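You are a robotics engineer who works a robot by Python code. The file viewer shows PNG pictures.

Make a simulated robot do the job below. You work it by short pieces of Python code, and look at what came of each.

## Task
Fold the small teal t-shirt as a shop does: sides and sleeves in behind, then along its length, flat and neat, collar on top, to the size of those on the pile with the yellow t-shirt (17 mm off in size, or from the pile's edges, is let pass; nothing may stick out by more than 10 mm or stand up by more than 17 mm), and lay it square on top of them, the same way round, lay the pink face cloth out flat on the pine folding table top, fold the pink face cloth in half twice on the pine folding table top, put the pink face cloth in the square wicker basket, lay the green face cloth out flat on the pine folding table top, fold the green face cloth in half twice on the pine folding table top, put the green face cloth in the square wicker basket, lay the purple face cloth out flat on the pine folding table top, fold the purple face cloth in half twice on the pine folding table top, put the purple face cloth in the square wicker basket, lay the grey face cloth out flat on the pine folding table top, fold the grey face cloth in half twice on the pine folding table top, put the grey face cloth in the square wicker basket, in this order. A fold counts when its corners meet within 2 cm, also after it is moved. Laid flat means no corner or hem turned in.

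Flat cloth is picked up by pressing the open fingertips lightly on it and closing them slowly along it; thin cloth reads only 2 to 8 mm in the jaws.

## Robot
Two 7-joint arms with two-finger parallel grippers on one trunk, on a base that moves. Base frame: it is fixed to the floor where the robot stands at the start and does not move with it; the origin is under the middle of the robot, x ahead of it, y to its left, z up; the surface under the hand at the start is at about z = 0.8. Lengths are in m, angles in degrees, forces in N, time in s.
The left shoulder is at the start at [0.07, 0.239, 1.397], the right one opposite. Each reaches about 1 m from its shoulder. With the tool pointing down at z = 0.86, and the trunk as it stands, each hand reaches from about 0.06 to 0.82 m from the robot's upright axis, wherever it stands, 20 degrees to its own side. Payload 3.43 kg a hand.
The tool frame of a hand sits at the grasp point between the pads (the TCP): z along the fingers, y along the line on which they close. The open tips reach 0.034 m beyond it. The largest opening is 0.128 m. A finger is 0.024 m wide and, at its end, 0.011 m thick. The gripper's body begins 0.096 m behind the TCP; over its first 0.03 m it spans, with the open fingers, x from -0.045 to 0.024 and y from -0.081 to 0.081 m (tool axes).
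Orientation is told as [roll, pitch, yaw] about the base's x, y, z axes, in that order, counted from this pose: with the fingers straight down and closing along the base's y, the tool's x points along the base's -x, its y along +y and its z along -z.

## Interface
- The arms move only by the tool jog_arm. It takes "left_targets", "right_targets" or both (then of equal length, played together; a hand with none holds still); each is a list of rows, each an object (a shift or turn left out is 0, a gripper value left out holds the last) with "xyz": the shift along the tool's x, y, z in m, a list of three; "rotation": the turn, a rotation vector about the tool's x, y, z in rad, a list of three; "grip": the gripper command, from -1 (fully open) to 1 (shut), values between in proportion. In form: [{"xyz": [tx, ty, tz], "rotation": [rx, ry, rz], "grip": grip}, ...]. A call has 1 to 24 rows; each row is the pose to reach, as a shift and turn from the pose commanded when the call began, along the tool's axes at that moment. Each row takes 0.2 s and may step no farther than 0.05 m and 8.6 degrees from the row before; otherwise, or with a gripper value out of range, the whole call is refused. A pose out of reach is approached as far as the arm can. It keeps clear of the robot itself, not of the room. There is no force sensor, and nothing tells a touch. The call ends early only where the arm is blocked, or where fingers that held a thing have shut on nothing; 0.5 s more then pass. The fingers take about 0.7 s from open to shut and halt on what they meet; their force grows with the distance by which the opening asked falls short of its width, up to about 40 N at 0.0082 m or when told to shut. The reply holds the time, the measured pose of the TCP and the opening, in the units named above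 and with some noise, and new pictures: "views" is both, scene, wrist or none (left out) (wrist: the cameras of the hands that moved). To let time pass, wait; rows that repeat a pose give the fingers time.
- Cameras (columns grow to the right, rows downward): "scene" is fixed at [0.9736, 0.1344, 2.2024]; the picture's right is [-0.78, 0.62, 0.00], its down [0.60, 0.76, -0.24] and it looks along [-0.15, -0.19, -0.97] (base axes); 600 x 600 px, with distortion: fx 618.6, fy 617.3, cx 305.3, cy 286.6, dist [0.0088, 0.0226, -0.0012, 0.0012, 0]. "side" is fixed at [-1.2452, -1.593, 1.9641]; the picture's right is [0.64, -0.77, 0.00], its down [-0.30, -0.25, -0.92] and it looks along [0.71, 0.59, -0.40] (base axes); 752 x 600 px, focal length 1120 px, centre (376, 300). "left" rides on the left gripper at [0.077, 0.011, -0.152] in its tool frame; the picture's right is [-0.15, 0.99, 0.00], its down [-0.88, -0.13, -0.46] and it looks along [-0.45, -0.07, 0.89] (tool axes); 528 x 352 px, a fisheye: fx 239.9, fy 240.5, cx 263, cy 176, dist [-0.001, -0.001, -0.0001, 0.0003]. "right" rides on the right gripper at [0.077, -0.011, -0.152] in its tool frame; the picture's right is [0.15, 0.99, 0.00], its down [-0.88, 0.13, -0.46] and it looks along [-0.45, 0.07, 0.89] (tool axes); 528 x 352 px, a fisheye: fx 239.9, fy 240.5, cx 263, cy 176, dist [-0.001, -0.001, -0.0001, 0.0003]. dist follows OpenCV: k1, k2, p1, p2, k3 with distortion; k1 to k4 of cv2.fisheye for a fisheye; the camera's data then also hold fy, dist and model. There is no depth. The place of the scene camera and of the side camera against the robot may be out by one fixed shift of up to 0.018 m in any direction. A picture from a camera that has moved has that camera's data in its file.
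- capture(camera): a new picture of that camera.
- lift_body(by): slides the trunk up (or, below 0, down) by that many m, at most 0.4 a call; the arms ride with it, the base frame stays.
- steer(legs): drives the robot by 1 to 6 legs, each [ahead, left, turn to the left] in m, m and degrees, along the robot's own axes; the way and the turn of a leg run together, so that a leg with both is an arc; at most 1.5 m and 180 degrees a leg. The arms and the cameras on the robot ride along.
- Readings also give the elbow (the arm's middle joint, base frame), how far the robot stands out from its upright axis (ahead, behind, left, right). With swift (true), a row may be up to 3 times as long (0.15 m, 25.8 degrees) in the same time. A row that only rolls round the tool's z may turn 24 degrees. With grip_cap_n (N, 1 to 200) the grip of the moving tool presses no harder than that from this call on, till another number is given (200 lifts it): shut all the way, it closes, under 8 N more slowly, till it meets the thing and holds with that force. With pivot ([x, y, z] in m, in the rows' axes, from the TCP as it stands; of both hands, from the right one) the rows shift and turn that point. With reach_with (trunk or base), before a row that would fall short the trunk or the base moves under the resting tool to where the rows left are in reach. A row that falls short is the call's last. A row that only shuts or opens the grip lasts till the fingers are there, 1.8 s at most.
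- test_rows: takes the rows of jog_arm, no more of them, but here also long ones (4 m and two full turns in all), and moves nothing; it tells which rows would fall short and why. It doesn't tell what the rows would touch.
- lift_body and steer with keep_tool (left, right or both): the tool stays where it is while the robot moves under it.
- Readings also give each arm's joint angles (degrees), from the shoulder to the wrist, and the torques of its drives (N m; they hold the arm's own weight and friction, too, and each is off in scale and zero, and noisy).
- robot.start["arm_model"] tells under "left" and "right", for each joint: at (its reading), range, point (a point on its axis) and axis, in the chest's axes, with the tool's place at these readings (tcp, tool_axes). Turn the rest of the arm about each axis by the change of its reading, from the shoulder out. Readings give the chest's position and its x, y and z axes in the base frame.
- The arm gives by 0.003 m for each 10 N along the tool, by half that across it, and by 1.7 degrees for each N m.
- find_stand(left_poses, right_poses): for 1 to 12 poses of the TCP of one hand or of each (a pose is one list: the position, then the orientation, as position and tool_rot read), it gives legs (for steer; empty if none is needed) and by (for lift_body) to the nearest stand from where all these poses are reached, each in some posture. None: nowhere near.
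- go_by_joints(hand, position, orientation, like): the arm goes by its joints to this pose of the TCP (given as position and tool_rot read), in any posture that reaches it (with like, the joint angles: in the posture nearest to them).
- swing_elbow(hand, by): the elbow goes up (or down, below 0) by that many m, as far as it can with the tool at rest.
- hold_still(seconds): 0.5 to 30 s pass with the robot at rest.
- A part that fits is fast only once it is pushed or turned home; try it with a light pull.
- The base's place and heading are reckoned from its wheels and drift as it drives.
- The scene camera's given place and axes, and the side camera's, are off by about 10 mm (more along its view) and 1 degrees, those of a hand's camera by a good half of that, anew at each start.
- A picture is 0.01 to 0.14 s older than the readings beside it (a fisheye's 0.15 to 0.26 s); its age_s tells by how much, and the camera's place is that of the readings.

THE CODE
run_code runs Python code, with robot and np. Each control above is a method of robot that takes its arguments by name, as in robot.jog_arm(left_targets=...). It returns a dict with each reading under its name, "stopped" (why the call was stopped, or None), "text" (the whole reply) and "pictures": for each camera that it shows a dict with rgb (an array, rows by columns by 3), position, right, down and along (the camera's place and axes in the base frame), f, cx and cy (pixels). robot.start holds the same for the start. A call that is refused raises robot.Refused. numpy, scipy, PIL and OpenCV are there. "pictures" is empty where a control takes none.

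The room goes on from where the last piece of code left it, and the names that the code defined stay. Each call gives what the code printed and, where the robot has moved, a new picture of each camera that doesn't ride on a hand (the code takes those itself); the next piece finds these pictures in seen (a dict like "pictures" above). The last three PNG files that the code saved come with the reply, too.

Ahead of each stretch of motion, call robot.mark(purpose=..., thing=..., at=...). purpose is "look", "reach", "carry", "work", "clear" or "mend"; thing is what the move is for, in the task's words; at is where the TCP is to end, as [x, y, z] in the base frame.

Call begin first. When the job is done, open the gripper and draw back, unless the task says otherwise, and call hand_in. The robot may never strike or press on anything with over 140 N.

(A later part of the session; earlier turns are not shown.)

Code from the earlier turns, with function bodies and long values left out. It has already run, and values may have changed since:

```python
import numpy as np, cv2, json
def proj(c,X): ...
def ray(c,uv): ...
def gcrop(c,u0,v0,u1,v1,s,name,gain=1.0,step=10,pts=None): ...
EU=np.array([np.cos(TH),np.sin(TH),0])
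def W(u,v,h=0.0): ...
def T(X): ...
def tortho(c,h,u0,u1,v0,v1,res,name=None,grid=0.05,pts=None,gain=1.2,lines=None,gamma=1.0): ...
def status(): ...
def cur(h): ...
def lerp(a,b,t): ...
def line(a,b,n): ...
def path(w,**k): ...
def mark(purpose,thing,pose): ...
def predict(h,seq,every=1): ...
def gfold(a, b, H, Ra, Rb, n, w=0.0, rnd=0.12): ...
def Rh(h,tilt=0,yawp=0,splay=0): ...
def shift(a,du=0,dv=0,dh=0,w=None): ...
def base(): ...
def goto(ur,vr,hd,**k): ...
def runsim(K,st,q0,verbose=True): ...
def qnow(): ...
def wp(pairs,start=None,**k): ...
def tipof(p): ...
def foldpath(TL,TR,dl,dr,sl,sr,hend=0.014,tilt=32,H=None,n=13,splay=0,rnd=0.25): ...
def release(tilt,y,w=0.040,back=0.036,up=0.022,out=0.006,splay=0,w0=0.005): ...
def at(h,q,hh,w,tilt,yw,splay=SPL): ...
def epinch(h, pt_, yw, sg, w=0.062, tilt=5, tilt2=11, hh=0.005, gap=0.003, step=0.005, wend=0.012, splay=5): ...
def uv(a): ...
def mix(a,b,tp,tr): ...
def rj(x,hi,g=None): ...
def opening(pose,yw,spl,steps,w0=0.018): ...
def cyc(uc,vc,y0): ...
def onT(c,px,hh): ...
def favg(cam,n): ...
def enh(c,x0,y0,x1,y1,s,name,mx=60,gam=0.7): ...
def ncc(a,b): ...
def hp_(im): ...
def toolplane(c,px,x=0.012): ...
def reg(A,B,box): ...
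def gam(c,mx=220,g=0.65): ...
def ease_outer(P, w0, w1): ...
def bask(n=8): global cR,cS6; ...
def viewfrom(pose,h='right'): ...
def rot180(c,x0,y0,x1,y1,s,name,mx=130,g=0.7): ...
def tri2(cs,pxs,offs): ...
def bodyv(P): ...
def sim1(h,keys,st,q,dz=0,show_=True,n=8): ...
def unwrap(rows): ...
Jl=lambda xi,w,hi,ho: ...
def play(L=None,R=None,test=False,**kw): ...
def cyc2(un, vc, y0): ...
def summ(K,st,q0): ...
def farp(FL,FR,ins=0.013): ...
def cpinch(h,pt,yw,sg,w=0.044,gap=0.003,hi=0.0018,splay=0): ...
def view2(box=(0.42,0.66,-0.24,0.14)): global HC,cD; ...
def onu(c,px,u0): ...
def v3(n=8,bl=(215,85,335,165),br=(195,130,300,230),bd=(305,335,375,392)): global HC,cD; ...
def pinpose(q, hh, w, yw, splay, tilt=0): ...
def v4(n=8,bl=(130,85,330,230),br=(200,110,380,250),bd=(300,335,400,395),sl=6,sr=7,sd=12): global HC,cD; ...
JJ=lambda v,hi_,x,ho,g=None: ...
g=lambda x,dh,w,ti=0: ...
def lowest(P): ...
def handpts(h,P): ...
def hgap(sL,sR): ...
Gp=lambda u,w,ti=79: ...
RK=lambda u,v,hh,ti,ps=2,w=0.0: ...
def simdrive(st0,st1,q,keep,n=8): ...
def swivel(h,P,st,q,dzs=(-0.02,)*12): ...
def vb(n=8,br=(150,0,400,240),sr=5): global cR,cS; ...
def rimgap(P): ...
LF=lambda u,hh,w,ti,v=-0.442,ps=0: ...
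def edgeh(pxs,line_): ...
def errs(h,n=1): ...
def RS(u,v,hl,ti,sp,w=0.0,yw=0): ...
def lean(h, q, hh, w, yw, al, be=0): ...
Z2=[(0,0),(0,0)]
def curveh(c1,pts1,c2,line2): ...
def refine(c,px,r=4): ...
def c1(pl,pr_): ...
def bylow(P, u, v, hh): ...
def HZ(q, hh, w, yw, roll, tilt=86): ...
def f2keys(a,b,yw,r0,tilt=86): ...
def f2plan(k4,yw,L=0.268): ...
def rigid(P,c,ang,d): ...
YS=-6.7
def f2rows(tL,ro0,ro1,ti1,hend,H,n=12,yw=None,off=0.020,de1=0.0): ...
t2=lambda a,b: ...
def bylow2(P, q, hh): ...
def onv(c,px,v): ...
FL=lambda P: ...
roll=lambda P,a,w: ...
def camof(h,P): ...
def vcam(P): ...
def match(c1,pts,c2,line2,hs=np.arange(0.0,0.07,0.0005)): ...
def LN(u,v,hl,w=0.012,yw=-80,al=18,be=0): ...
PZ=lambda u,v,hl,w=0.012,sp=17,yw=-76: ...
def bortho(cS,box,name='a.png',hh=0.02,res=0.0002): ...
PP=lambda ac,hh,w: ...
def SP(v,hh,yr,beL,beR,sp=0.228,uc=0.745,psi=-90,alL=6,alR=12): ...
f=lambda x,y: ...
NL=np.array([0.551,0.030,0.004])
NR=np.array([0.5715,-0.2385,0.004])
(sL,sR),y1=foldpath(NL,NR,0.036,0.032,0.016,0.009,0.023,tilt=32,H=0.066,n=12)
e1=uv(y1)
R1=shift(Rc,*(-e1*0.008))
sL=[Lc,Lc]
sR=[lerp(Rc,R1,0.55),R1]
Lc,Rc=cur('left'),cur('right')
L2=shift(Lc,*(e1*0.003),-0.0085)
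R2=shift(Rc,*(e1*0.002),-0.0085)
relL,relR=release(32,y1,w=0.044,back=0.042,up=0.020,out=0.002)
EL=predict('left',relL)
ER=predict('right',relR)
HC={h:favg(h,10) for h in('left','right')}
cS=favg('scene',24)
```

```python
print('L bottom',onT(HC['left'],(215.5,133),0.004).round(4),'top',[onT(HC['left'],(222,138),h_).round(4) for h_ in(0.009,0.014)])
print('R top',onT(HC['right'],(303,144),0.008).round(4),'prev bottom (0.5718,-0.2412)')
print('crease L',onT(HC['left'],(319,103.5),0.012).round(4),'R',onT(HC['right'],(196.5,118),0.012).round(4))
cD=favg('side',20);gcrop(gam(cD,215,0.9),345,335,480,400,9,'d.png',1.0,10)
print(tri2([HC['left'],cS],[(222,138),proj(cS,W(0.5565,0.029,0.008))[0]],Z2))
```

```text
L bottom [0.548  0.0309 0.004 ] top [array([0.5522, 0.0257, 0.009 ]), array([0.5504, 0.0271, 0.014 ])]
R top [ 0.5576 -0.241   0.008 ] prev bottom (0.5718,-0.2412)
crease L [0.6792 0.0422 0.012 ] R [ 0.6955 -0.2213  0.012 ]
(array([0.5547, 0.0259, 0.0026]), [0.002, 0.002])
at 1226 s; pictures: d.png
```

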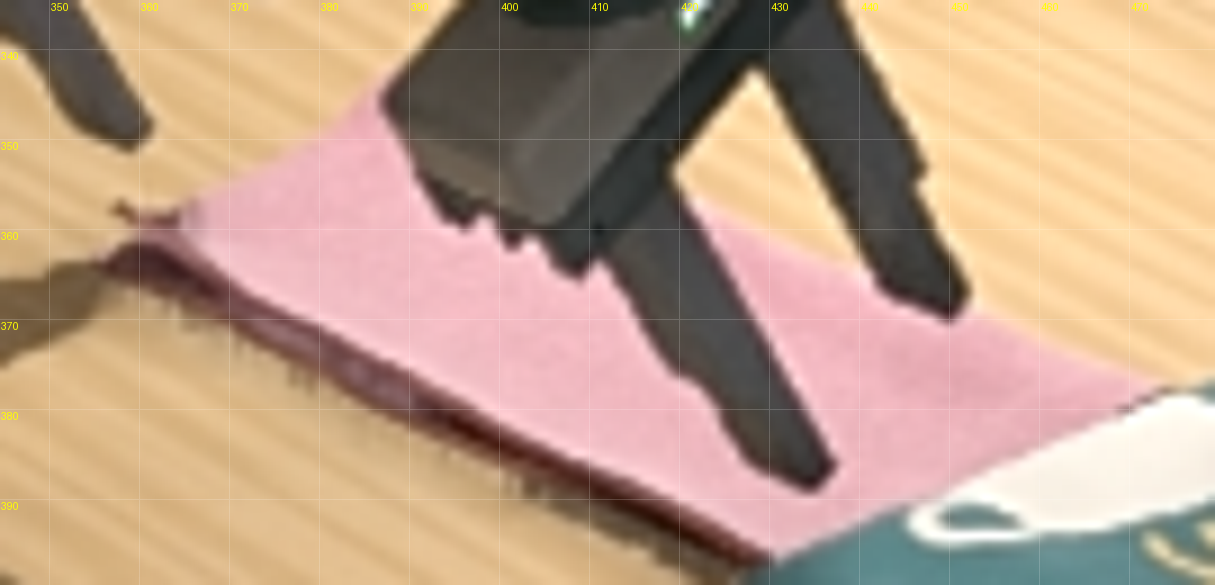

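```python
def f2m(tL,ph0,ph1,ti1,hend,H,m,n=12,yw=None,off=0.020,start=None):
    # m=+1: fold goes to the left (roll=ph); m=-1: fold goes to the right (roll=180-ph)
    yw=YS if yw is None else yw;e1=uv(yw);e2=uv(yw+90);L0,R0_=start or (cur('left'),cur('right'))
    a=tipof(L0);b=np.array([*tL,hend])
    sL=gfold(a,b,H,L0[1],Rh('left',ti1,yw+90,3),n,rnd=0.35)
    r0=tipof(R0_);d1=(r0-a)[:2]@e1;sR=[]
    rel=lambda ph:np.array([*(e2*m*(-np.cos(np.radians(ph)))*off),np.sin(np.radians(ph))*off])
    res0=r0-a-np.array([*(e1*d1),0])-rel(ph0)
    for i,P in enumerate(sL):
        t=(i+1)/n;ph=ph0+(ph1-ph0)*t;x=tipof(P)+np.array([*(e1*d1),0])+rel(ph-8*t)+res0*(1-t)
        sR.append(HZ(x[:2],x[2],0,yw,ph if m>0 else 180-ph,84-3*np.sin(np.pi*t)))
    return sL,sR
YS=7;e1=uv(YS);e2=uv(YS+90);q0=qnow()
for st in[(0.06,-0.04,0.85),(0.045,-0.06,0.85),(0.03,-0.06,0.85)]:
    kL=np.array([0.400,0.04]);kR=kL-e2*0.267
    ga=kL+e1*0.022-e2*0.021;gb=kR+e1*0.013+e2*0.021;pa=kL+e1*0.10-e2*0.044;pb=kR+e1*0.10+e2*0.041
    PL=at('left',kL+e1*0.065-e2*0.055,0.008,0.058,0,YS,0);PR=at('right',kL+e1*0.065-e2*0.205,0.008,0.058,0,YS,0)
    K=[('press',(PL,PR)),('r1',(shift(PL,dh=0.04),RK(0.465,-0.14,0.05,10,YS,0.046))),('r2',(shift(PL,0.02,0.02,0.05),RK(0.405,-0.09,0.062,48,YS,0.046))),('r3',(at('left',pa+[0.01,0.03],0.05,0.047,0,YS+45,3),RK(0.37,-0.03,0.028,77,YS,0.046))),
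       ('r90',(at('left',pa+[0.01,0.02],0.05,0.047,0,YS+80,3),HZ(ga-e1*0.05,0.02,0.046,YS,90,84))),('grip',(at('left',pa+e2*0.023,0.005,0.047,-5,YS+90,3),HZ(ga,0.005,0,YS,180,85))),
       ('up',(at('left',pa,0.005,0,-11,YS+90,3),HZ(ga-e2*0.02,0.028,0,YS,100,84))),('mid',(at('left',(pa+pb)/2,0.072,0,4,YS+90,3),HZ((ga+gb)/2,0.09,0,YS,70,81))),('end',(at('left',pb,0.022,0,20,YS+90,3),HZ(gb,0.028,0,YS,8,84)))]
    print(st,[hgap([a],[b])[0] for n,(a,b) in K]);runsim(K,st,q0)
```

```text
(0.06, -0.04, 0.85) [np.float64(0.06), np.float64(0.042), np.float64(0.06), np.float64(0.11), np.float64(0.122), np.float64(0.065), np.float64(0.063), np.float64(0.066), np.float64(0.072)]
press  | l el [0.42 0.33 0.31] q [45, 21, -88, 107, 46, -89, 2]  | r el [ 0.45 -0.47  0.38] q [56, 32, -101, 111, 52, -75, -9]  gap 0.054
r1     | l el [0.43 0.33 0.32] q [47, 21, -86, 111, 49, -93, 4]  | r el [ 0.45 -0.48  0.38] q [55, 32, -103, 124, 38, -83, 3]  gap 0.051
r2     | l el [0.43 0.35 0.34] q [49, 24, -85, 111, 51, -92, 1]  | r el [ 0.38 -0.4   0.27] q [39, 21, -122, 129, -22, -110, 19]  gap 0.154
r3     | l el [0.39 0.37 0.3 ] q [41, 26, -74, 111, 45, -94, 37]  | r el [ 0.3  -0.32  0.2 ] q [25, 9, -129, 98, -54, -115, 23]  gap 0.255
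r90    | l el [0.37 0.34 0.27] q [35, 22, -66, 110, 39, -101, 67]  | r el [ 0.28 -0.27  0.2 ] q [23, 2, -130, 85, -55, -115, -64]  gap 0.254
grip   | l el [0.33 0.35 0.25] q [28, 24, -64, 108, 35, -93, 73]  | r el [ 0.32 -0.24  0.22] q [29, -2, -136, 80, -44, -115, -145]  gap 0.187
up     | l el [0.32 0.35 0.25] q [27, 24, -62, 108, 36, -87, 71]  | r el [ 0.3 -0.3  0.2] q [24, 8, -122, 88, -59, -108, -77]  gap 0.173
mid    | l el [0.4  0.21 0.27] q [37, 5, -68, 100, 34, -111, 80]  | r el [ 0.31 -0.42  0.23] q [27, 23, -120, 111, -64, -107, -55]  gap 0.175
end    | l el [0.4  0.05 0.31] q [42, -17, -76, 61, 30, -108, 77]  | r el [ 0.26 -0.5   0.25] q [21, 35, -116, 100, -72, -97, 23]  gap 0.187
(0.045, -0.06, 0.85) [np.float64(0.06), np.float64(0.042), np.float64(0.06), np.float64(0.11), np.float64(0.122), np.float64(0.065), np.float64(0.063), np.float64(0.066), np.float64(0.072)]
press  | l el [0.41 0.32 0.32] q [46, 23, -88, 106, 47, -87, 0]  | r el [ 0.44 -0.47  0.38] q [57, 29, -100, 107, 53, -75, -10]  gap 0.054
r1     | l el [0.42 0.33 0.33] q [49, 24, -86, 111, 50, -91, 2]  | r el [ 0.44 -0.48  0.38] q [56, 30, -102, 121, 40, -83, 2]  gap 0.051
r2     | l el [0.42 0.34 0.35] q [50, 26, -85, 110, 52, -90, -1]  | r el [ 0.38 -0.4   0.28] q [41, 18, -121, 127, -18, -109, 19]  gap 0.154
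r3     | l el [0.38 0.36 0.32] q [43, 29, -74, 110, 47, -91, 35]  | r el [ 0.29 -0.32  0.21] q [27, 6, -130, 96, -50, -115, 24]  gap 0.255
r90    | l el [0.36 0.34 0.29] q [37, 25, -67, 109, 41, -98, 66]  | r el [ 0.28 -0.26  0.2 ] q [25, -1, -131, 83, -51, -115, -62]  gap 0.254
grip   | l el [0.32 0.35 0.26] q [30, 27, -65, 107, 37, -90, 72]  | r el [ 0.32 -0.23  0.23] q [32, -6, -139, 78, -38, -115, -142]  gap 0.187
up     | l el [0.31 0.35 0.26] q [29, 27, -63, 107, 39, -85, 70]  | r el [ 0.3  -0.3   0.21] q [27, 4, -124, 86, -55, -108, -75]  gap 0.173
mid    | l el [0.39 0.21 0.28] q [39, 8, -69, 100, 37, -109, 80]  | r el [ 0.31 -0.41  0.23] q [30, 20, -121, 109, -60, -108, -54]  gap 0.175
end    | l el [0.4  0.05 0.31] q [43, -14, -77, 63, 32, -107, 77]  | r el [ 0.26 -0.5   0.25] q [23, 33, -116, 99, -70, -97, 22]  gap 0.187
(0.03, -0.06, 0.85) [np.float64(0.06), np.float64(0.042), np.float64(0.06), np.float64(0.11), np.float64(0.122), np.float64(0.065), np.float64(0.063), np.float64(0.066), np.float64(0.072)]
press  | l el [0.4  0.32 0.32] q [47, 23, -88, 104, 48, -86, -2]  | r el [ 0.43 -0.47  0.39] q [58, 29, -100, 105, 55, -74, -12]  gap 0.054
r1     | l el [0.41 0.32 0.34] q [50, 23, -86, 109, 51, -90, 0]  | r el [ 0.43 -0.48  0.38] q [57, 30, -102, 119, 41, -82, 1]  gap 0.051
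r2     | l el [0.41 0.34 0.35] q [51, 26, -85, 108, 53, -89, -3]  | r el [ 0.37 -0.41  0.28] q [42, 19, -120, 126, -17, -107, 19]  gap 0.154
r3     | l el [0.37 0.36 0.32] q [44, 28, -74, 107, 48, -91, 33]  | r el [ 0.3  -0.31  0.22] q [29, 6, -131, 96, -47, -115, 26]  gap 0.255
r90    | l el [0.36 0.33 0.29] q [38, 24, -67, 107, 42, -97, 65]  | r el [ 0.28 -0.26  0.21] q [27, -1, -132, 83, -48, -115, -61]  gap 0.254
grip   | l el [0.32 0.35 0.27] q [32, 26, -65, 105, 39, -89, 71]  | r el [ 0.32 -0.22  0.24] q [34, -7, -141, 77, -34, -115, -140]  gap 0.187
up     | l el [0.31 0.35 0.26] q [30, 26, -63, 105, 40, -84, 69]  | r el [ 0.3  -0.3   0.22] q [29, 4, -125, 86, -52, -108, -73]  gap 0.173
mid    | l el [0.39 0.21 0.28] q [41, 7, -69, 97, 38, -107, 79]  | r el [ 0.31 -0.41  0.24] q [32, 19, -122, 109, -57, -108, -53]  gap 0.175
end    | l el [0.39 0.04 0.32] q [45, -15, -77, 60, 33, -106, 76]  | r el [ 0.25 -0.5   0.25] q [25, 32, -117, 99, -68, -96, 23]  gap 0.187
at 1226 s; pictures: none, as the robot has not moved
```

```python
kL0=np.array([0.548,0.031]);y0=4.6
PL=at('left',kL0+uv(y0)*0.062-uv(y0+90)*0.05,0.0072,0.058,0,y0,0);PR=at('right',kL0+uv(y0)*0.062-uv(y0+90)*0.212,0.0072,0.058,0,y0,0)
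sL,sR=wp([(shift(PL,dh=0.035),shift(PR,dh=0.035)),(shift(PL,dh=0.004),shift(PR,dh=0.004))],step=0.022,ang=6.5);sL+=[PL];sR+=[PR]
PL2=rigid(PL,kL0,YS-y0,(0,0.018));PR2=rigid(PR,kL0,YS-y0,(0,0.018))
sL+=line(PL,PL2,3);sR+=line(PR,PR2,3)
EL=predict('left',sL);ER=predict('right',sR);print(hgap(sL,sR).min(),len(sL))
if ER[:,1].min()>-0.585:
    mark('work','pink face cloth',shift(PL2,-0.148))
    r=play(sL,sR);status()
    b0=base();goto(b0[0]-0.149,b0[1],0.85);status()
    HC={h:favg(h,8) for h in('left','right')};cS=favg('scene',12)
    tortho(gam(cS,215,1.0),0.008,0.36,0.60,-0.28,0.10,0.0003,'a.png',gain=1.0,grid=0.01)
    gcrop(gam(HC['left'],210,0.75),140,60,380,220,4,'e.png',1.0,10)
    gcrop(gam(HC['right'],210,0.75),140,60,380,220,4,'f.png',1.0,10)
```

```text
left elbow v range 0.32 0.34 h min 0.28 end [0.56 0.34 0.31] q [44, 23, -87, 108, 45, -89, 1] res 0.0002
right elbow v range -0.56 -0.47 h min 0.36 end [ 0.6  -0.47  0.38] q [56, 32, -101, 111, 52, -76, -9] res 0.0002
0.072 11
left tcp [0.6154 0.006  0.0431] err [-0.2 -1.   1.9] ori [-82.9  -0.4   0.1] w 0.0563 elbow [0.56 0.34 0.3 ] q [44, 23, -86, 110, 45, -89, 2]
right tcp [ 0.6355 -0.1541  0.0431] err [ 0.1 -0.2  1.9] ori [96.8 -0.4  0.1] w 0.0565 elbow [ 0.6  -0.47  0.38] q [55, 32, -100, 112, 51, -77, -9]
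t 1229.0 stopped None chest z 1.3959
base [ 0.0615 -0.0399  0.7526] None
left tcp [0.4696 0.0072 0.0431] err [0. 0. 0.] ori [-82.8  -0.3  -0. ] w 0.0563 elbow [0.41 0.34 0.3 ] q [44, 23, -86, 110, 45, -89, 2]
right tcp [ 0.489  -0.1527  0.0434] err [0. 0. 0.] ori [96.8 -0.1 -0.1] w 0.0565 elbow [ 0.45 -0.47  0.38] q [55, 32, -100, 112, 51, -77, -9]
t 1230.7 stopped None chest z 1.3959
at 1231 s; pictures: scene, side, a.png, e.png, f.png
```

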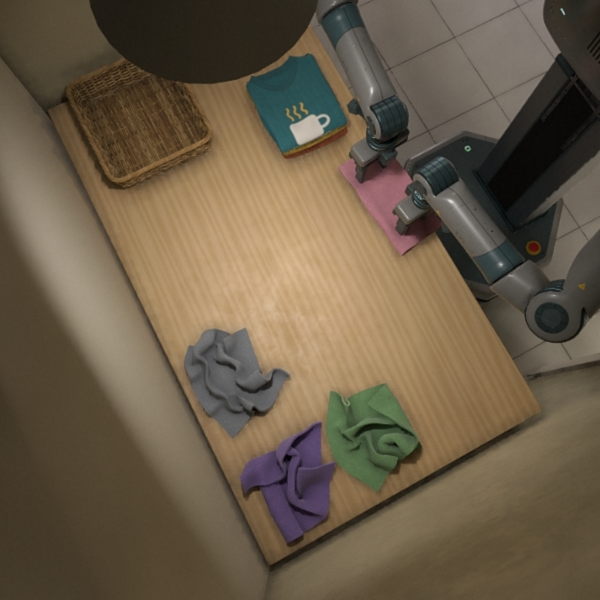

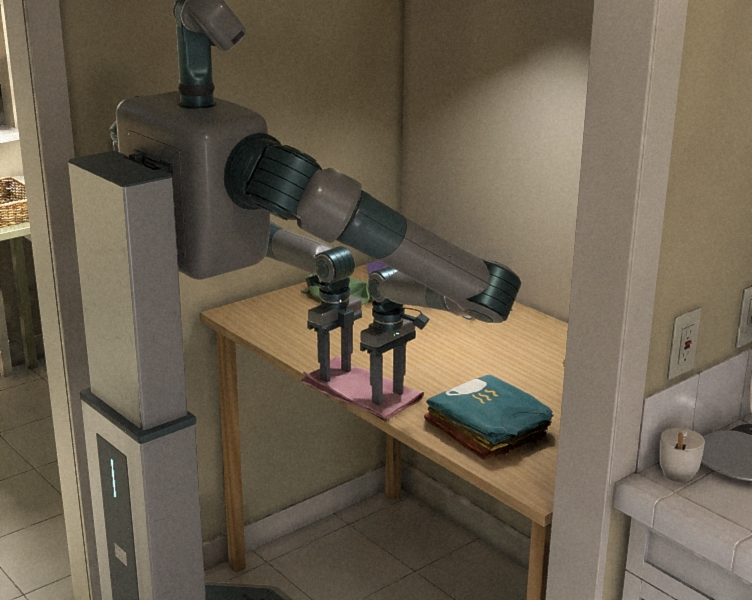

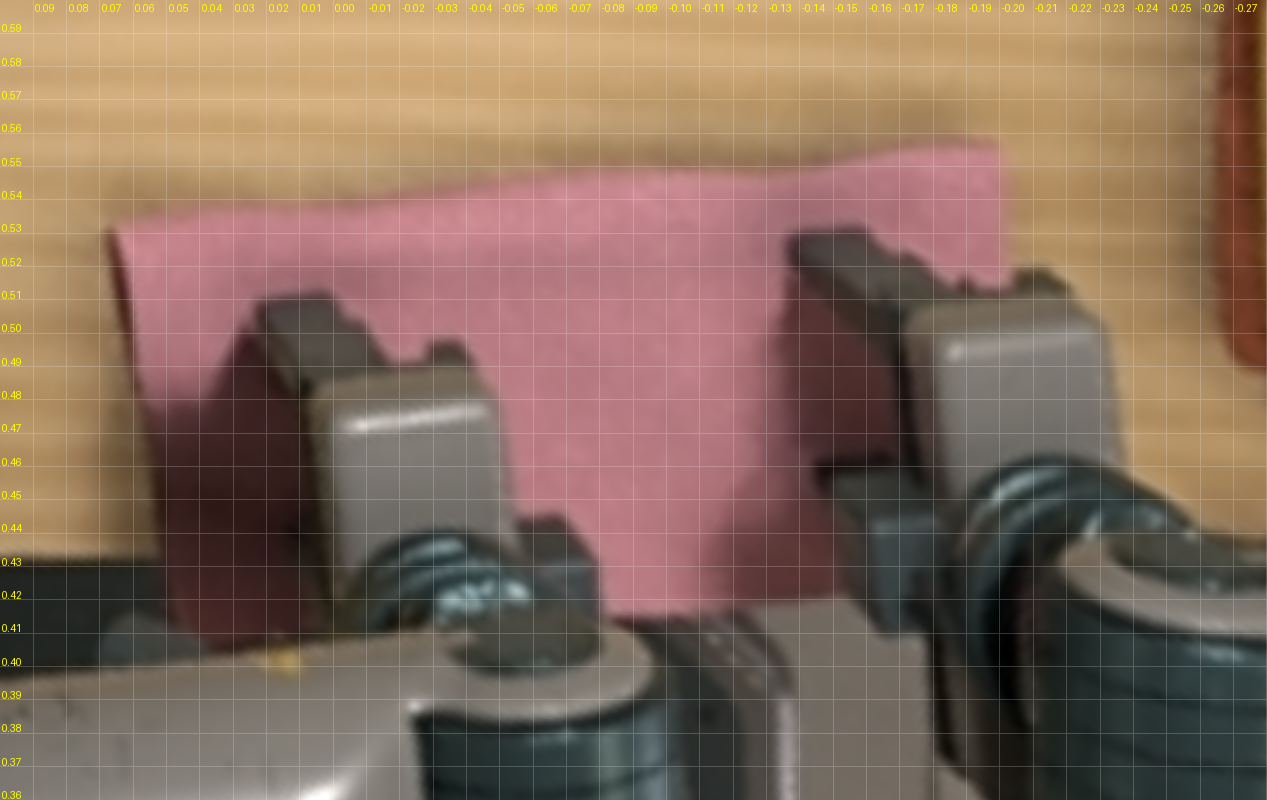

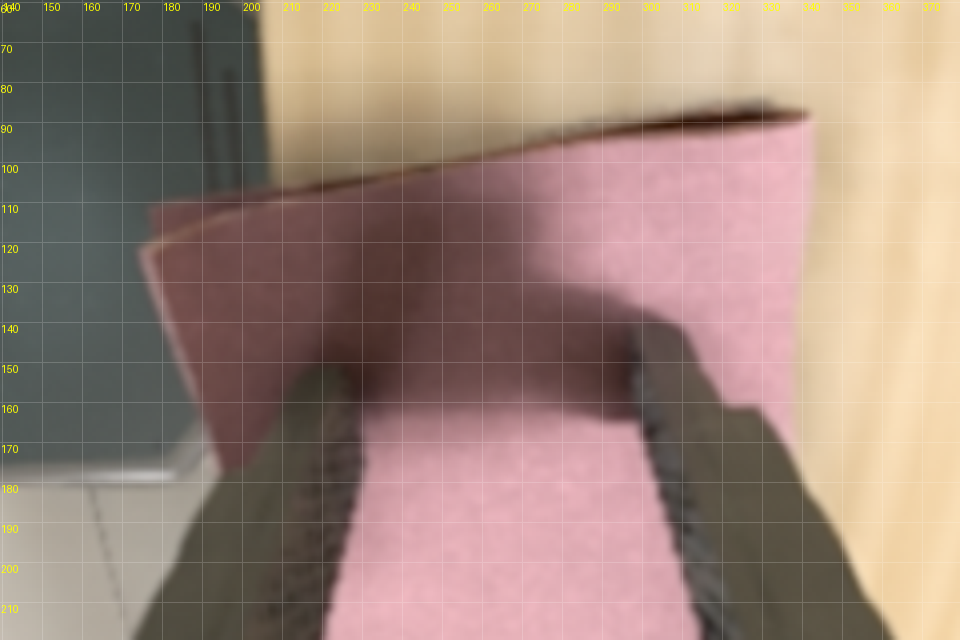

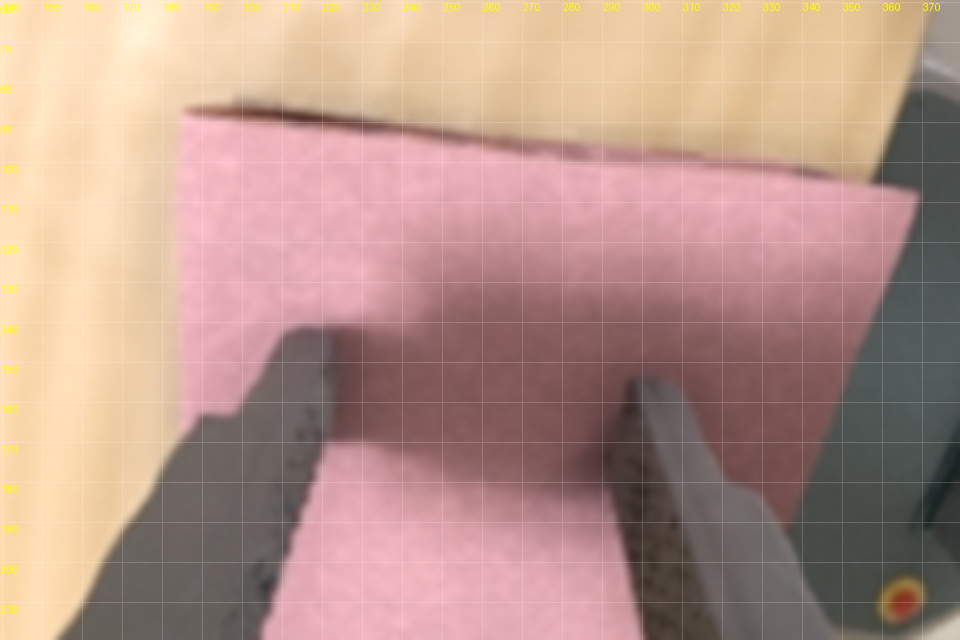

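```python
cD=favg('side',16)
kb=onT(HC['left'],(177,111),0.003);print('left bottom',kb.round(4),'top',[onT(HC['left'],(175,122),h_).round(4) for h_ in(0.01,0.016,0.022)])
print('table edge L',onT(HC['left'],(207,104),0.0013).round(4),'R',onT(HC['right'],(358,104),0.0013).round(4))
print('right top',onT(HC['right'],(369.5,107.5),0.008).round(4),'crease R',onT(HC['right'],(185,87),0.012).round(4),'crease L',onT(HC['left'],(342.5,88),0.012).round(4),'L edge',onT(HC['left'],(300,91.5),0.008).round(4))
gcrop(gam(cD,215,0.9),295,355,430,425,9,'d.png',1.0,10)
kL=kb[:2];ga=kL-e2*0.021;ga=ga+e1*((0.4222-ga[0])/e1[0]);print('ga',ga)
pre=HZ(ga-e1*0.05,0.0115,0.048,YS,180,85)
wR=[cur('right'),shift(cur('right'),dh=0.03),RK(0.455,-0.14,0.055,14,YS,0.05),RK(0.40,-0.09,0.062,50,YS,0.048),HZ((0.372,-0.03),0.03,0.048,YS,8,78),HZ(ga-e1*0.05,0.0115,0.048,YS,36,85)]
sR=path(wR,step=0.03,ang=8);n1=len(sR)
sR+=[HZ(ga-e1*0.05,0.0115,0.048,YS,ro,85) for ro in np.linspace(36,180,8)[1:]]
pa=kL+e1*0.100;PLp=at('left',pa-e2*0.012,0.05,0.047,-5,YS+90,3)
wL=[cur('left'),cur('left'),shift(cur('left'),0.005,0.008,0.04),mix(shift(cur('left'),0.02,0.03,0.05),PLp,0.5,0.5),PLp]
sL=[cur('left')]*3+path(wL[1:],step=0.03,ang=7.5)
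print(n1,len(sR),len(sL),hgap(sL,sR).min());EL=predict('left',sL);ER=predict('right',sR)
r=play(sL,sR,test=True)
```

```text
left bottom [0.3999 0.0484 0.003 ] top [array([0.3997, 0.041 , 0.01  ]), array([0.4021, 0.0424, 0.016 ]), array([0.4045, 0.0439, 0.022 ])]
table edge L [0.4256 0.0519 0.0013] R [ 0.4243 -0.2215  0.0013]
right top [ 0.4168 -0.2227  0.008 ] crease R [ 0.5555 -0.1985  0.012 ] crease L [0.5301 0.0649 0.012 ] L edge [0.4982 0.0605 0.008 ]
ga [0.4222     0.02999266]
15 22 17 0.028
left elbow v range 0.34 0.37 h min 0.26 end [0.33 0.37 0.26] q [29, 26, -61, 115, 38, -99, 74] res 0.0001
right elbow v range -0.48 -0.25 h min 0.19 end [ 0.28 -0.25  0.19] q [22, 0, -131, 81, -55, -115, -152] res 0.0002
test 22 rows: every row is in reach
at 1231 s; pictures: scene, side, d.png
```

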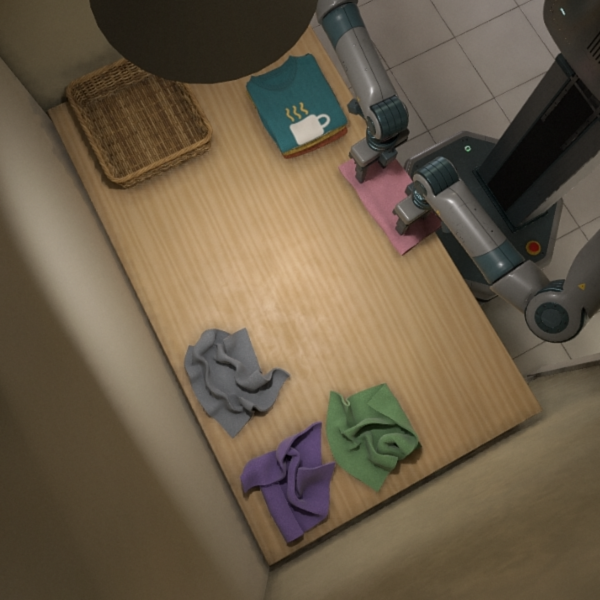

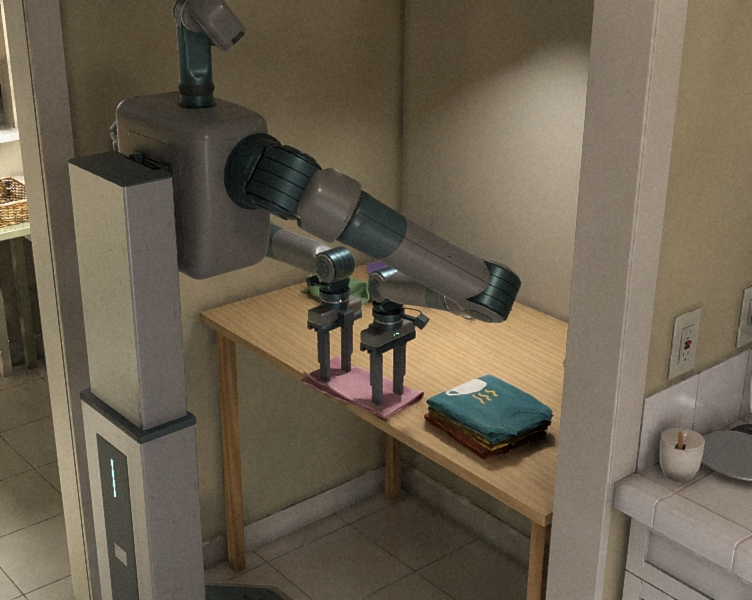

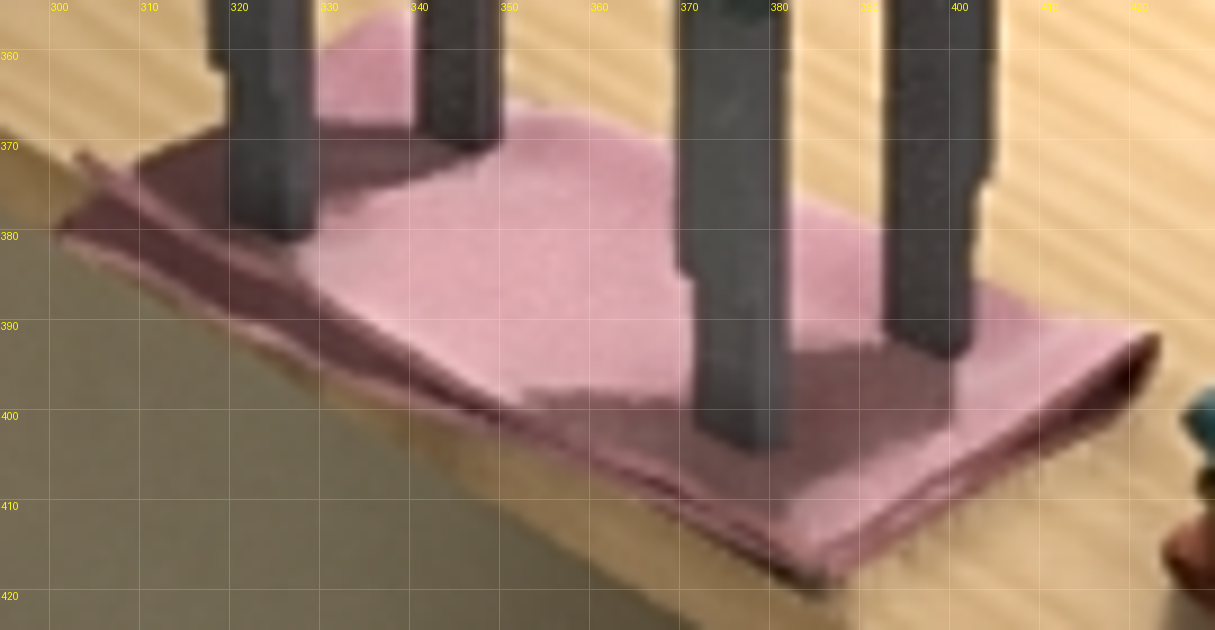

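```python
sL=path(wL[1:],step=0.03,ang=7.5);print(hgap(sL,sR))
mark('reach','pink face cloth',HZ(ga,0.005,0,YS,180,85))
r=play(sL,sR);status()
HC={h:favg(h,10) for h in('left','right')}
gcrop(gam(HC['left'],210,0.75),170,20,350,200,5,'e.png',1.0,10)
gcrop(gam(HC['right'],215,0.7),190,50,340,230,6,'f.png',1.0,10)
```

```text
[0.074 0.067 0.054 0.04  0.03  0.056 0.075 0.092 0.089 0.091 0.098 0.107
 0.113 0.116 0.117 0.116 0.117 0.119 0.116 0.115 0.115 0.115]
left tcp [0.4986 0.0517 0.0836] err [ 0.1  0.3 -0.2] ori [ 7.3 -4.6 -3.6] w 0.0473 elbow [0.33 0.37 0.26] q [29, 26, -60, 116, 38, -99, 74]
right tcp [0.3392 0.0207 0.0143] err [ 0.2  0.9 -0.2] ori [-89.3   7.1 -84.8] w 0.0496 elbow [ 0.2  -0.3   0.17] q [11, 7, -112, 82, -73, -100, -160]
t 1236.3 stopped None chest z 1.3951
at 1236 s; pictures: scene, side, e.png, f.png
```

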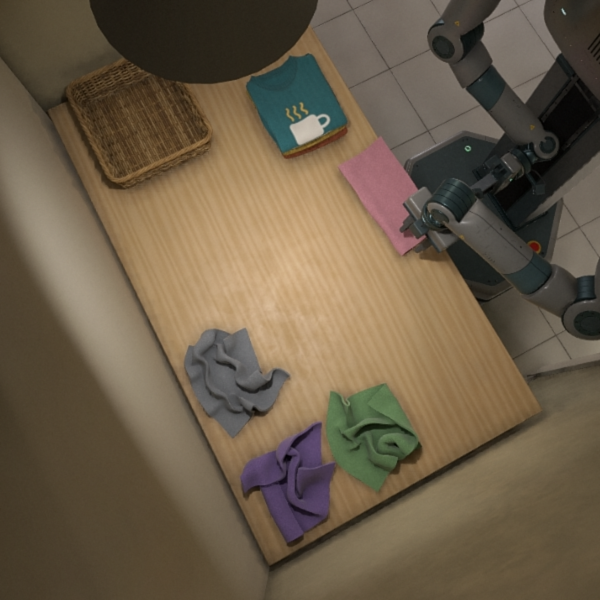

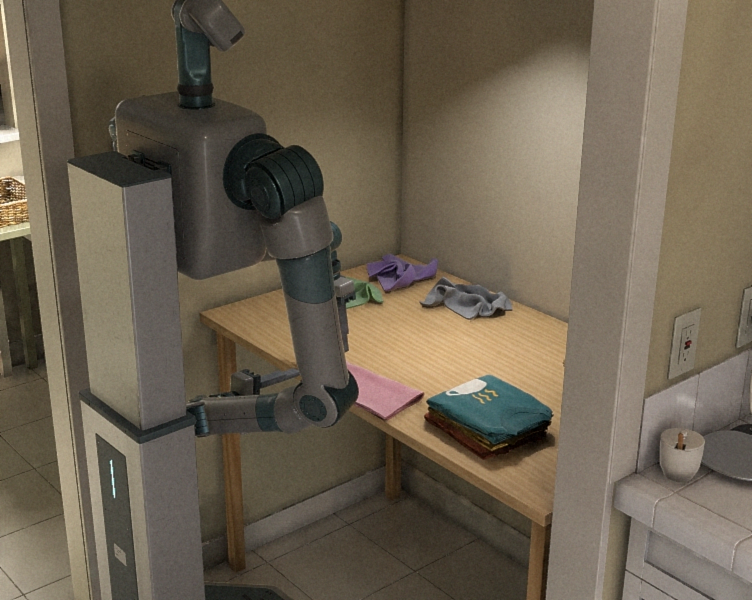

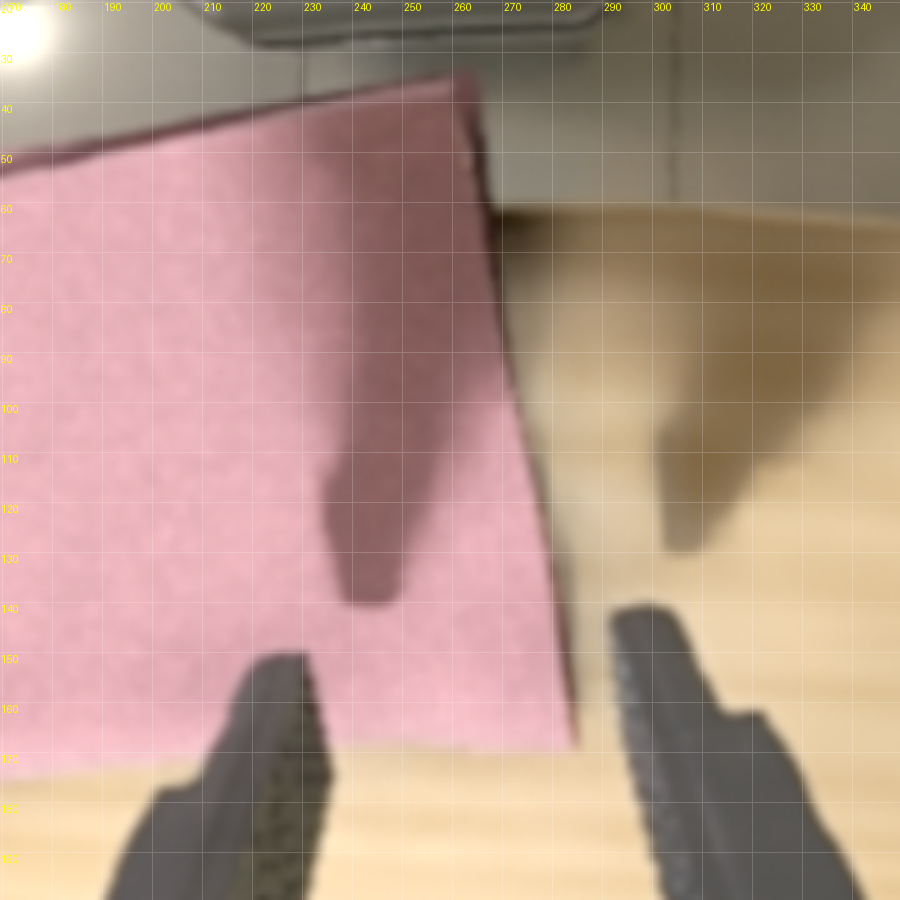

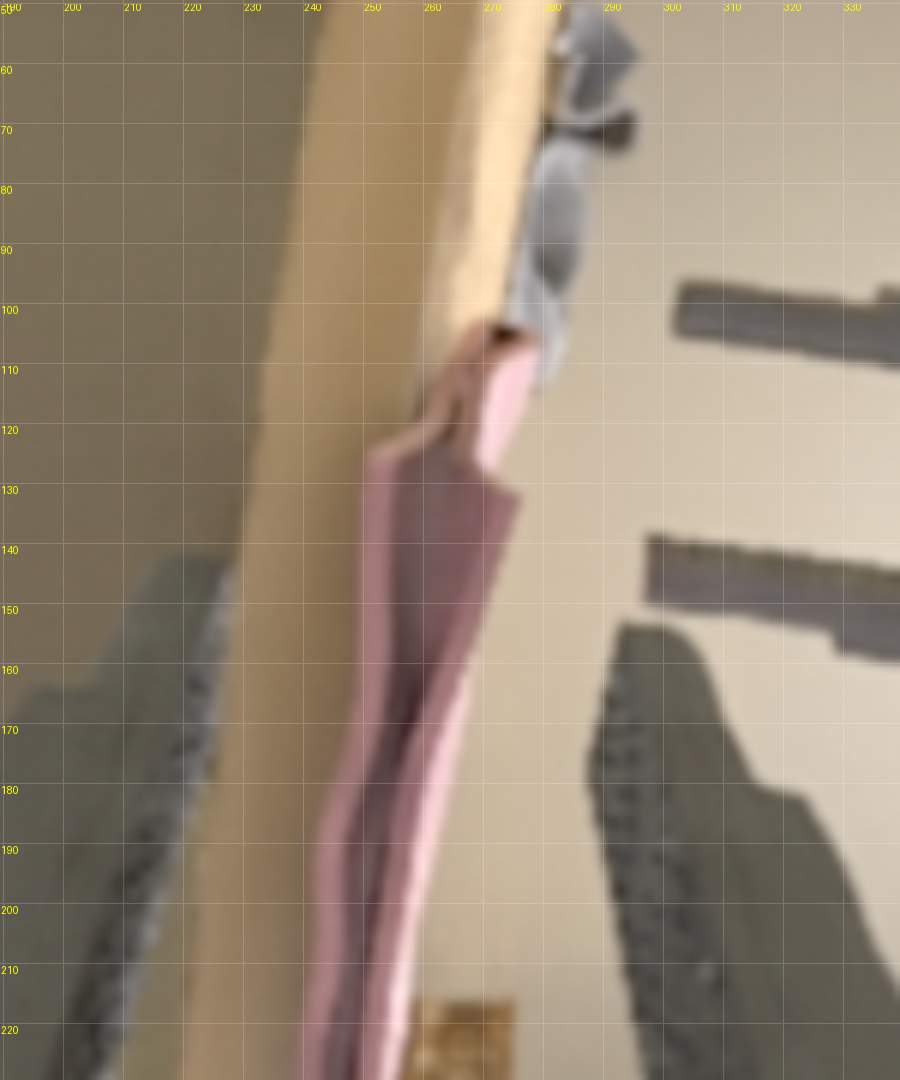

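```python
print('bottom',t2((264.5,34.5),(251,124.5)),'top',t2((260.5,35),(276,132)))
def onu(c,px,u):
    d=ray(c,px)[0];p=c['position'];t=(u-p@EU)/(d@EU);return T(p+d*t).round(4)
print('table top edge by right cam',onu(HC['right'],(260,110),0.4256),onu(HC['right'],(264,70),0.4256))
print('left edge pts',[onT(HC['left'],p,h_).round(4) for p,h_ in[((268.5,62),0.005),((274,100),0.005),((280.5,135),0.008),((285.5,169),0.012),((230,169.5),0.012)]],'table',onT(HC['left'],(280,61),0.0013).round(4))
```

```text
bottom (array([ 0.4022,  0.048 , -0.0011]), [0.0007, 0.0007]) top (array([0.4034, 0.0457, 0.0218]), [0.0014, 0.0014])
table top edge by right cam [0.4256 0.0597 0.0031] [4.256e-01 9.910e-02 4.000e-04]
left edge pts [array([0.4277, 0.052 , 0.005 ]), array([0.4633, 0.0563, 0.005 ]), array([0.497 , 0.0624, 0.008 ]), array([0.5321, 0.0678, 0.012 ]), array([0.5338, 0.0104, 0.012 ])] table [0.4271 0.0621 0.0013]
at 1236 s; pictures: none, as the robot has not moved
```

```python
ga=np.array([0.4222,0.0295])
G=lambda hh,w:HZ(ga,hh,w,YS,180,85)
sR=path([cur('right'),G(0.0115,0.048)],step=0.016)+[G(0.010,0.036),G(0.008,0.025),G(0.0062,0.015),G(0.005,0.0),G(0.005,0.0)]
ptF=np.array([0.5045,0.0635])
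stL,rowsL,endL,pinF=epinch('left',ptF,YS+90,1,w=0.047,splay=3,step=0.0045)
sL=path([cur('left'),shift(stL,dh=0.022)],step=0.012)
sL=sL+[sL[-1]]*(len(sR)-len(sL)-2)+[shift(stL,dh=0.008),shift(stL,dh=0.001)]
print(len(sL),len(sR),hgap(sL,sR).min(),pinF,len(rowsL))
r=play(sL,sR,grip_cap_n=20);status()
HC={h:favg(h,10) for h in('left','right')}
gcrop(gam(HC['left'],210,0.75),170,10,350,200,5,'e.png',1.0,10)
gcrop(gam(HC['right'],215,0.7),200,60,350,230,6,'f.png',1.0,10)
```

```text
10 10 0.07 [0.50986225 0.01982797] 6
left tcp [0.5059 0.0453 0.0398] err [ 1.  -0.4  2. ] ori [ 7.3 -4.7 -3.6] w 0.0473 elbow [0.32 0.36 0.25] q [27, 25, -61, 109, 35, -93, 71]
right tcp [0.3885 0.0263 0.0077] err [-0.1  0.9 -0.3] ori [-89.4   7.  -85.1] w 0.007 elbow [ 0.23 -0.3   0.18] q [14, 7, -109, 79, -71, -96, -158]
t 1239.2 stopped None chest z 1.3952
at 1239 s; pictures: scene, side, e.png, f.png
```

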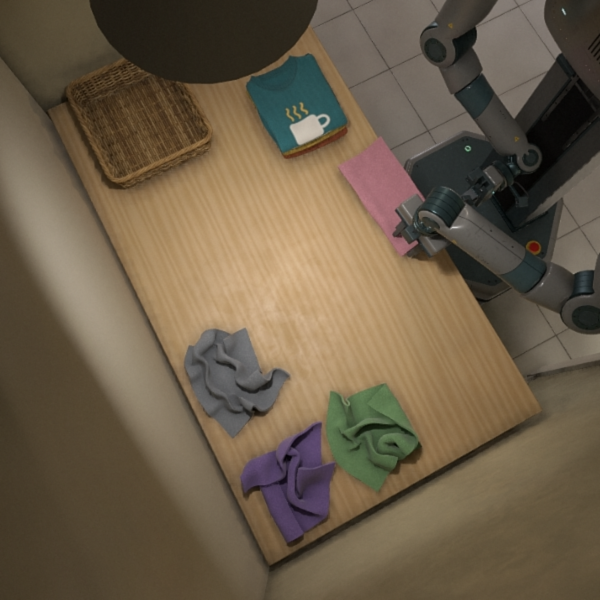

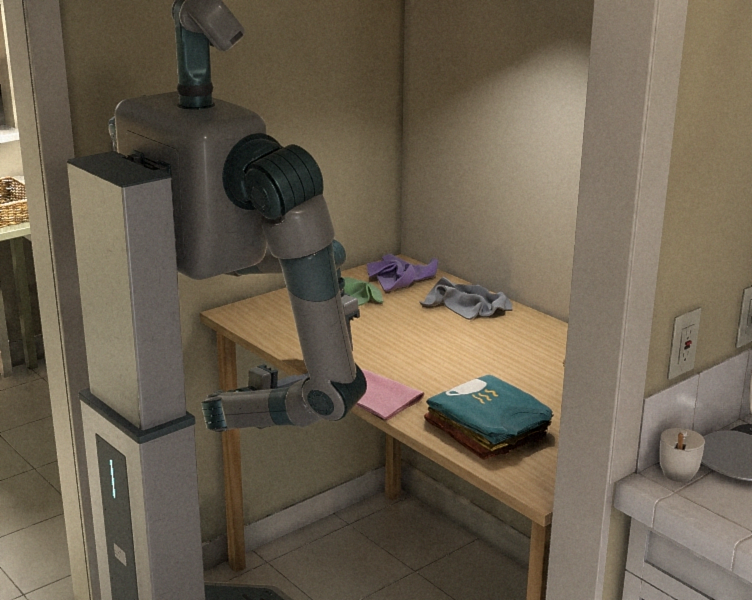

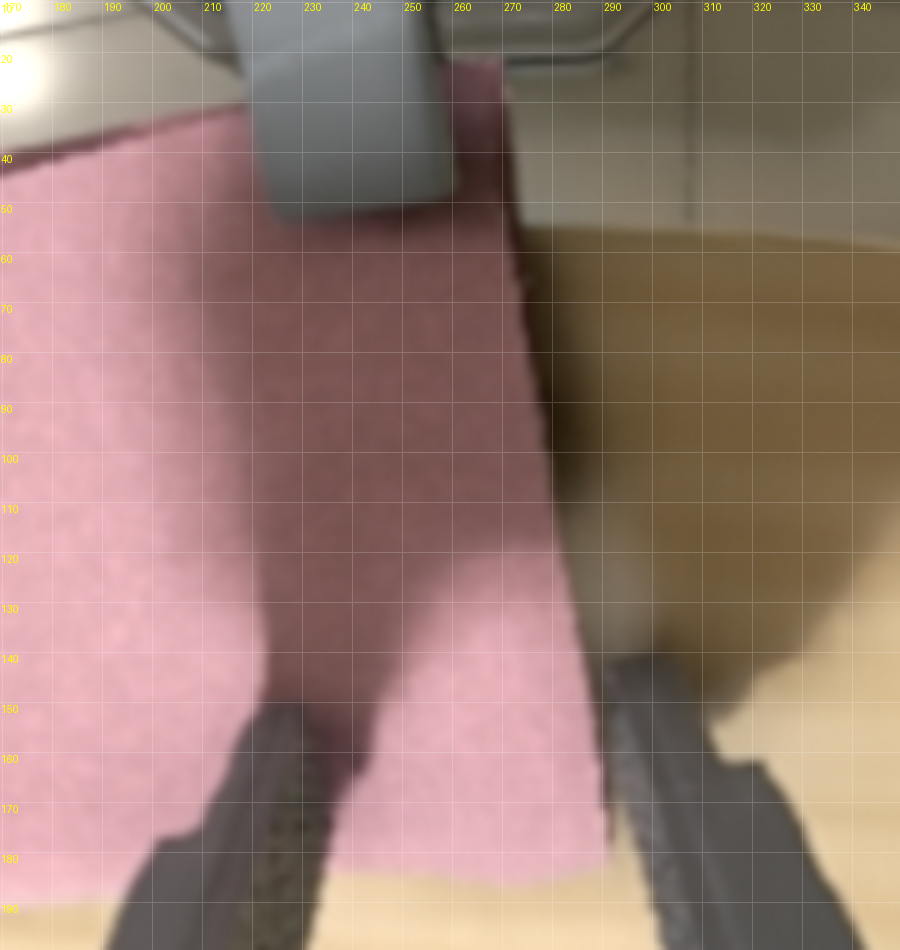

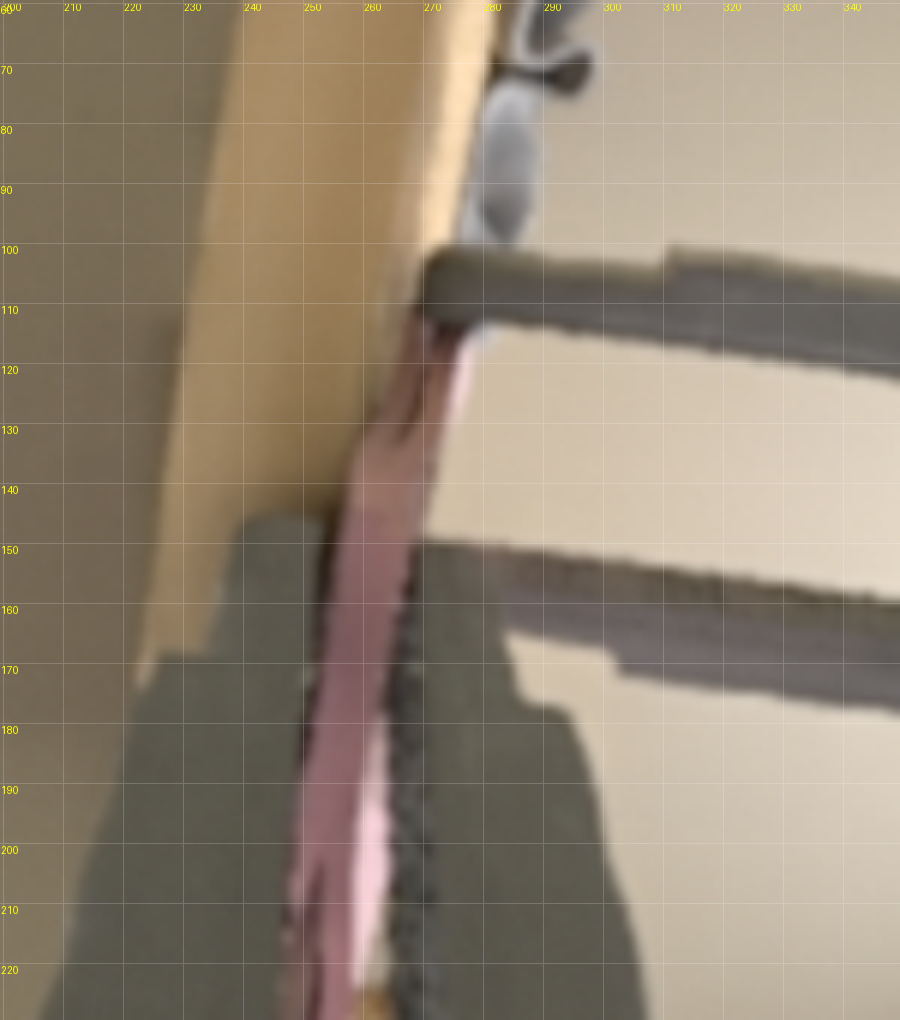

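```python
sL=[stL]+rowsL+endL+[endL[-1]]
n=len(sL);sR=[]
for i in range(n):
    ph=8.2*(i+1);x=ga-e2*0.023+e2*0.023*np.cos(np.radians(ph));sR.append(HZ(x,0.005+0.023*np.sin(np.radians(ph)),0,YS,180-ph,85-ph/82))
print(n,ph,hgap(sL,sR).min())
mark('work','pink face cloth',at('left',(0.54,-0.16),0.02,0,20,97,3))
r=play(sL,sR,grip_cap_n=20);status()
HC={h:favg(h,8) for h in('left','right')}
gcrop(gam(HC['left'],210,0.75),150,10,350,220,4,'e.png',1.0,10)
gcrop(gam(HC['right'],215,0.7),170,50,370,230,5,'f.png',1.0,10)
```

```text
10 82.0 0.07
left tcp [0.5065 0.0311 0.0397] err [-0.  -0.7  2.5] ori [  7.8 -10.9  -4.1] w 0.0119 elbow [0.31 0.36 0.25] q [26, 26, -60, 110, 37, -87, 70]
right tcp [0.3922 0.0068 0.0316] err [1.2 1.1 0.3] ori [-171.2    7.   -84. ] w 0.0055 elbow [ 0.21 -0.33  0.18] q [11, 12, -102, 88, -75, -92, -82]
t 1241.9 stopped None chest z 1.3955
at 1242 s; pictures: scene, side, e.png, f.png
```

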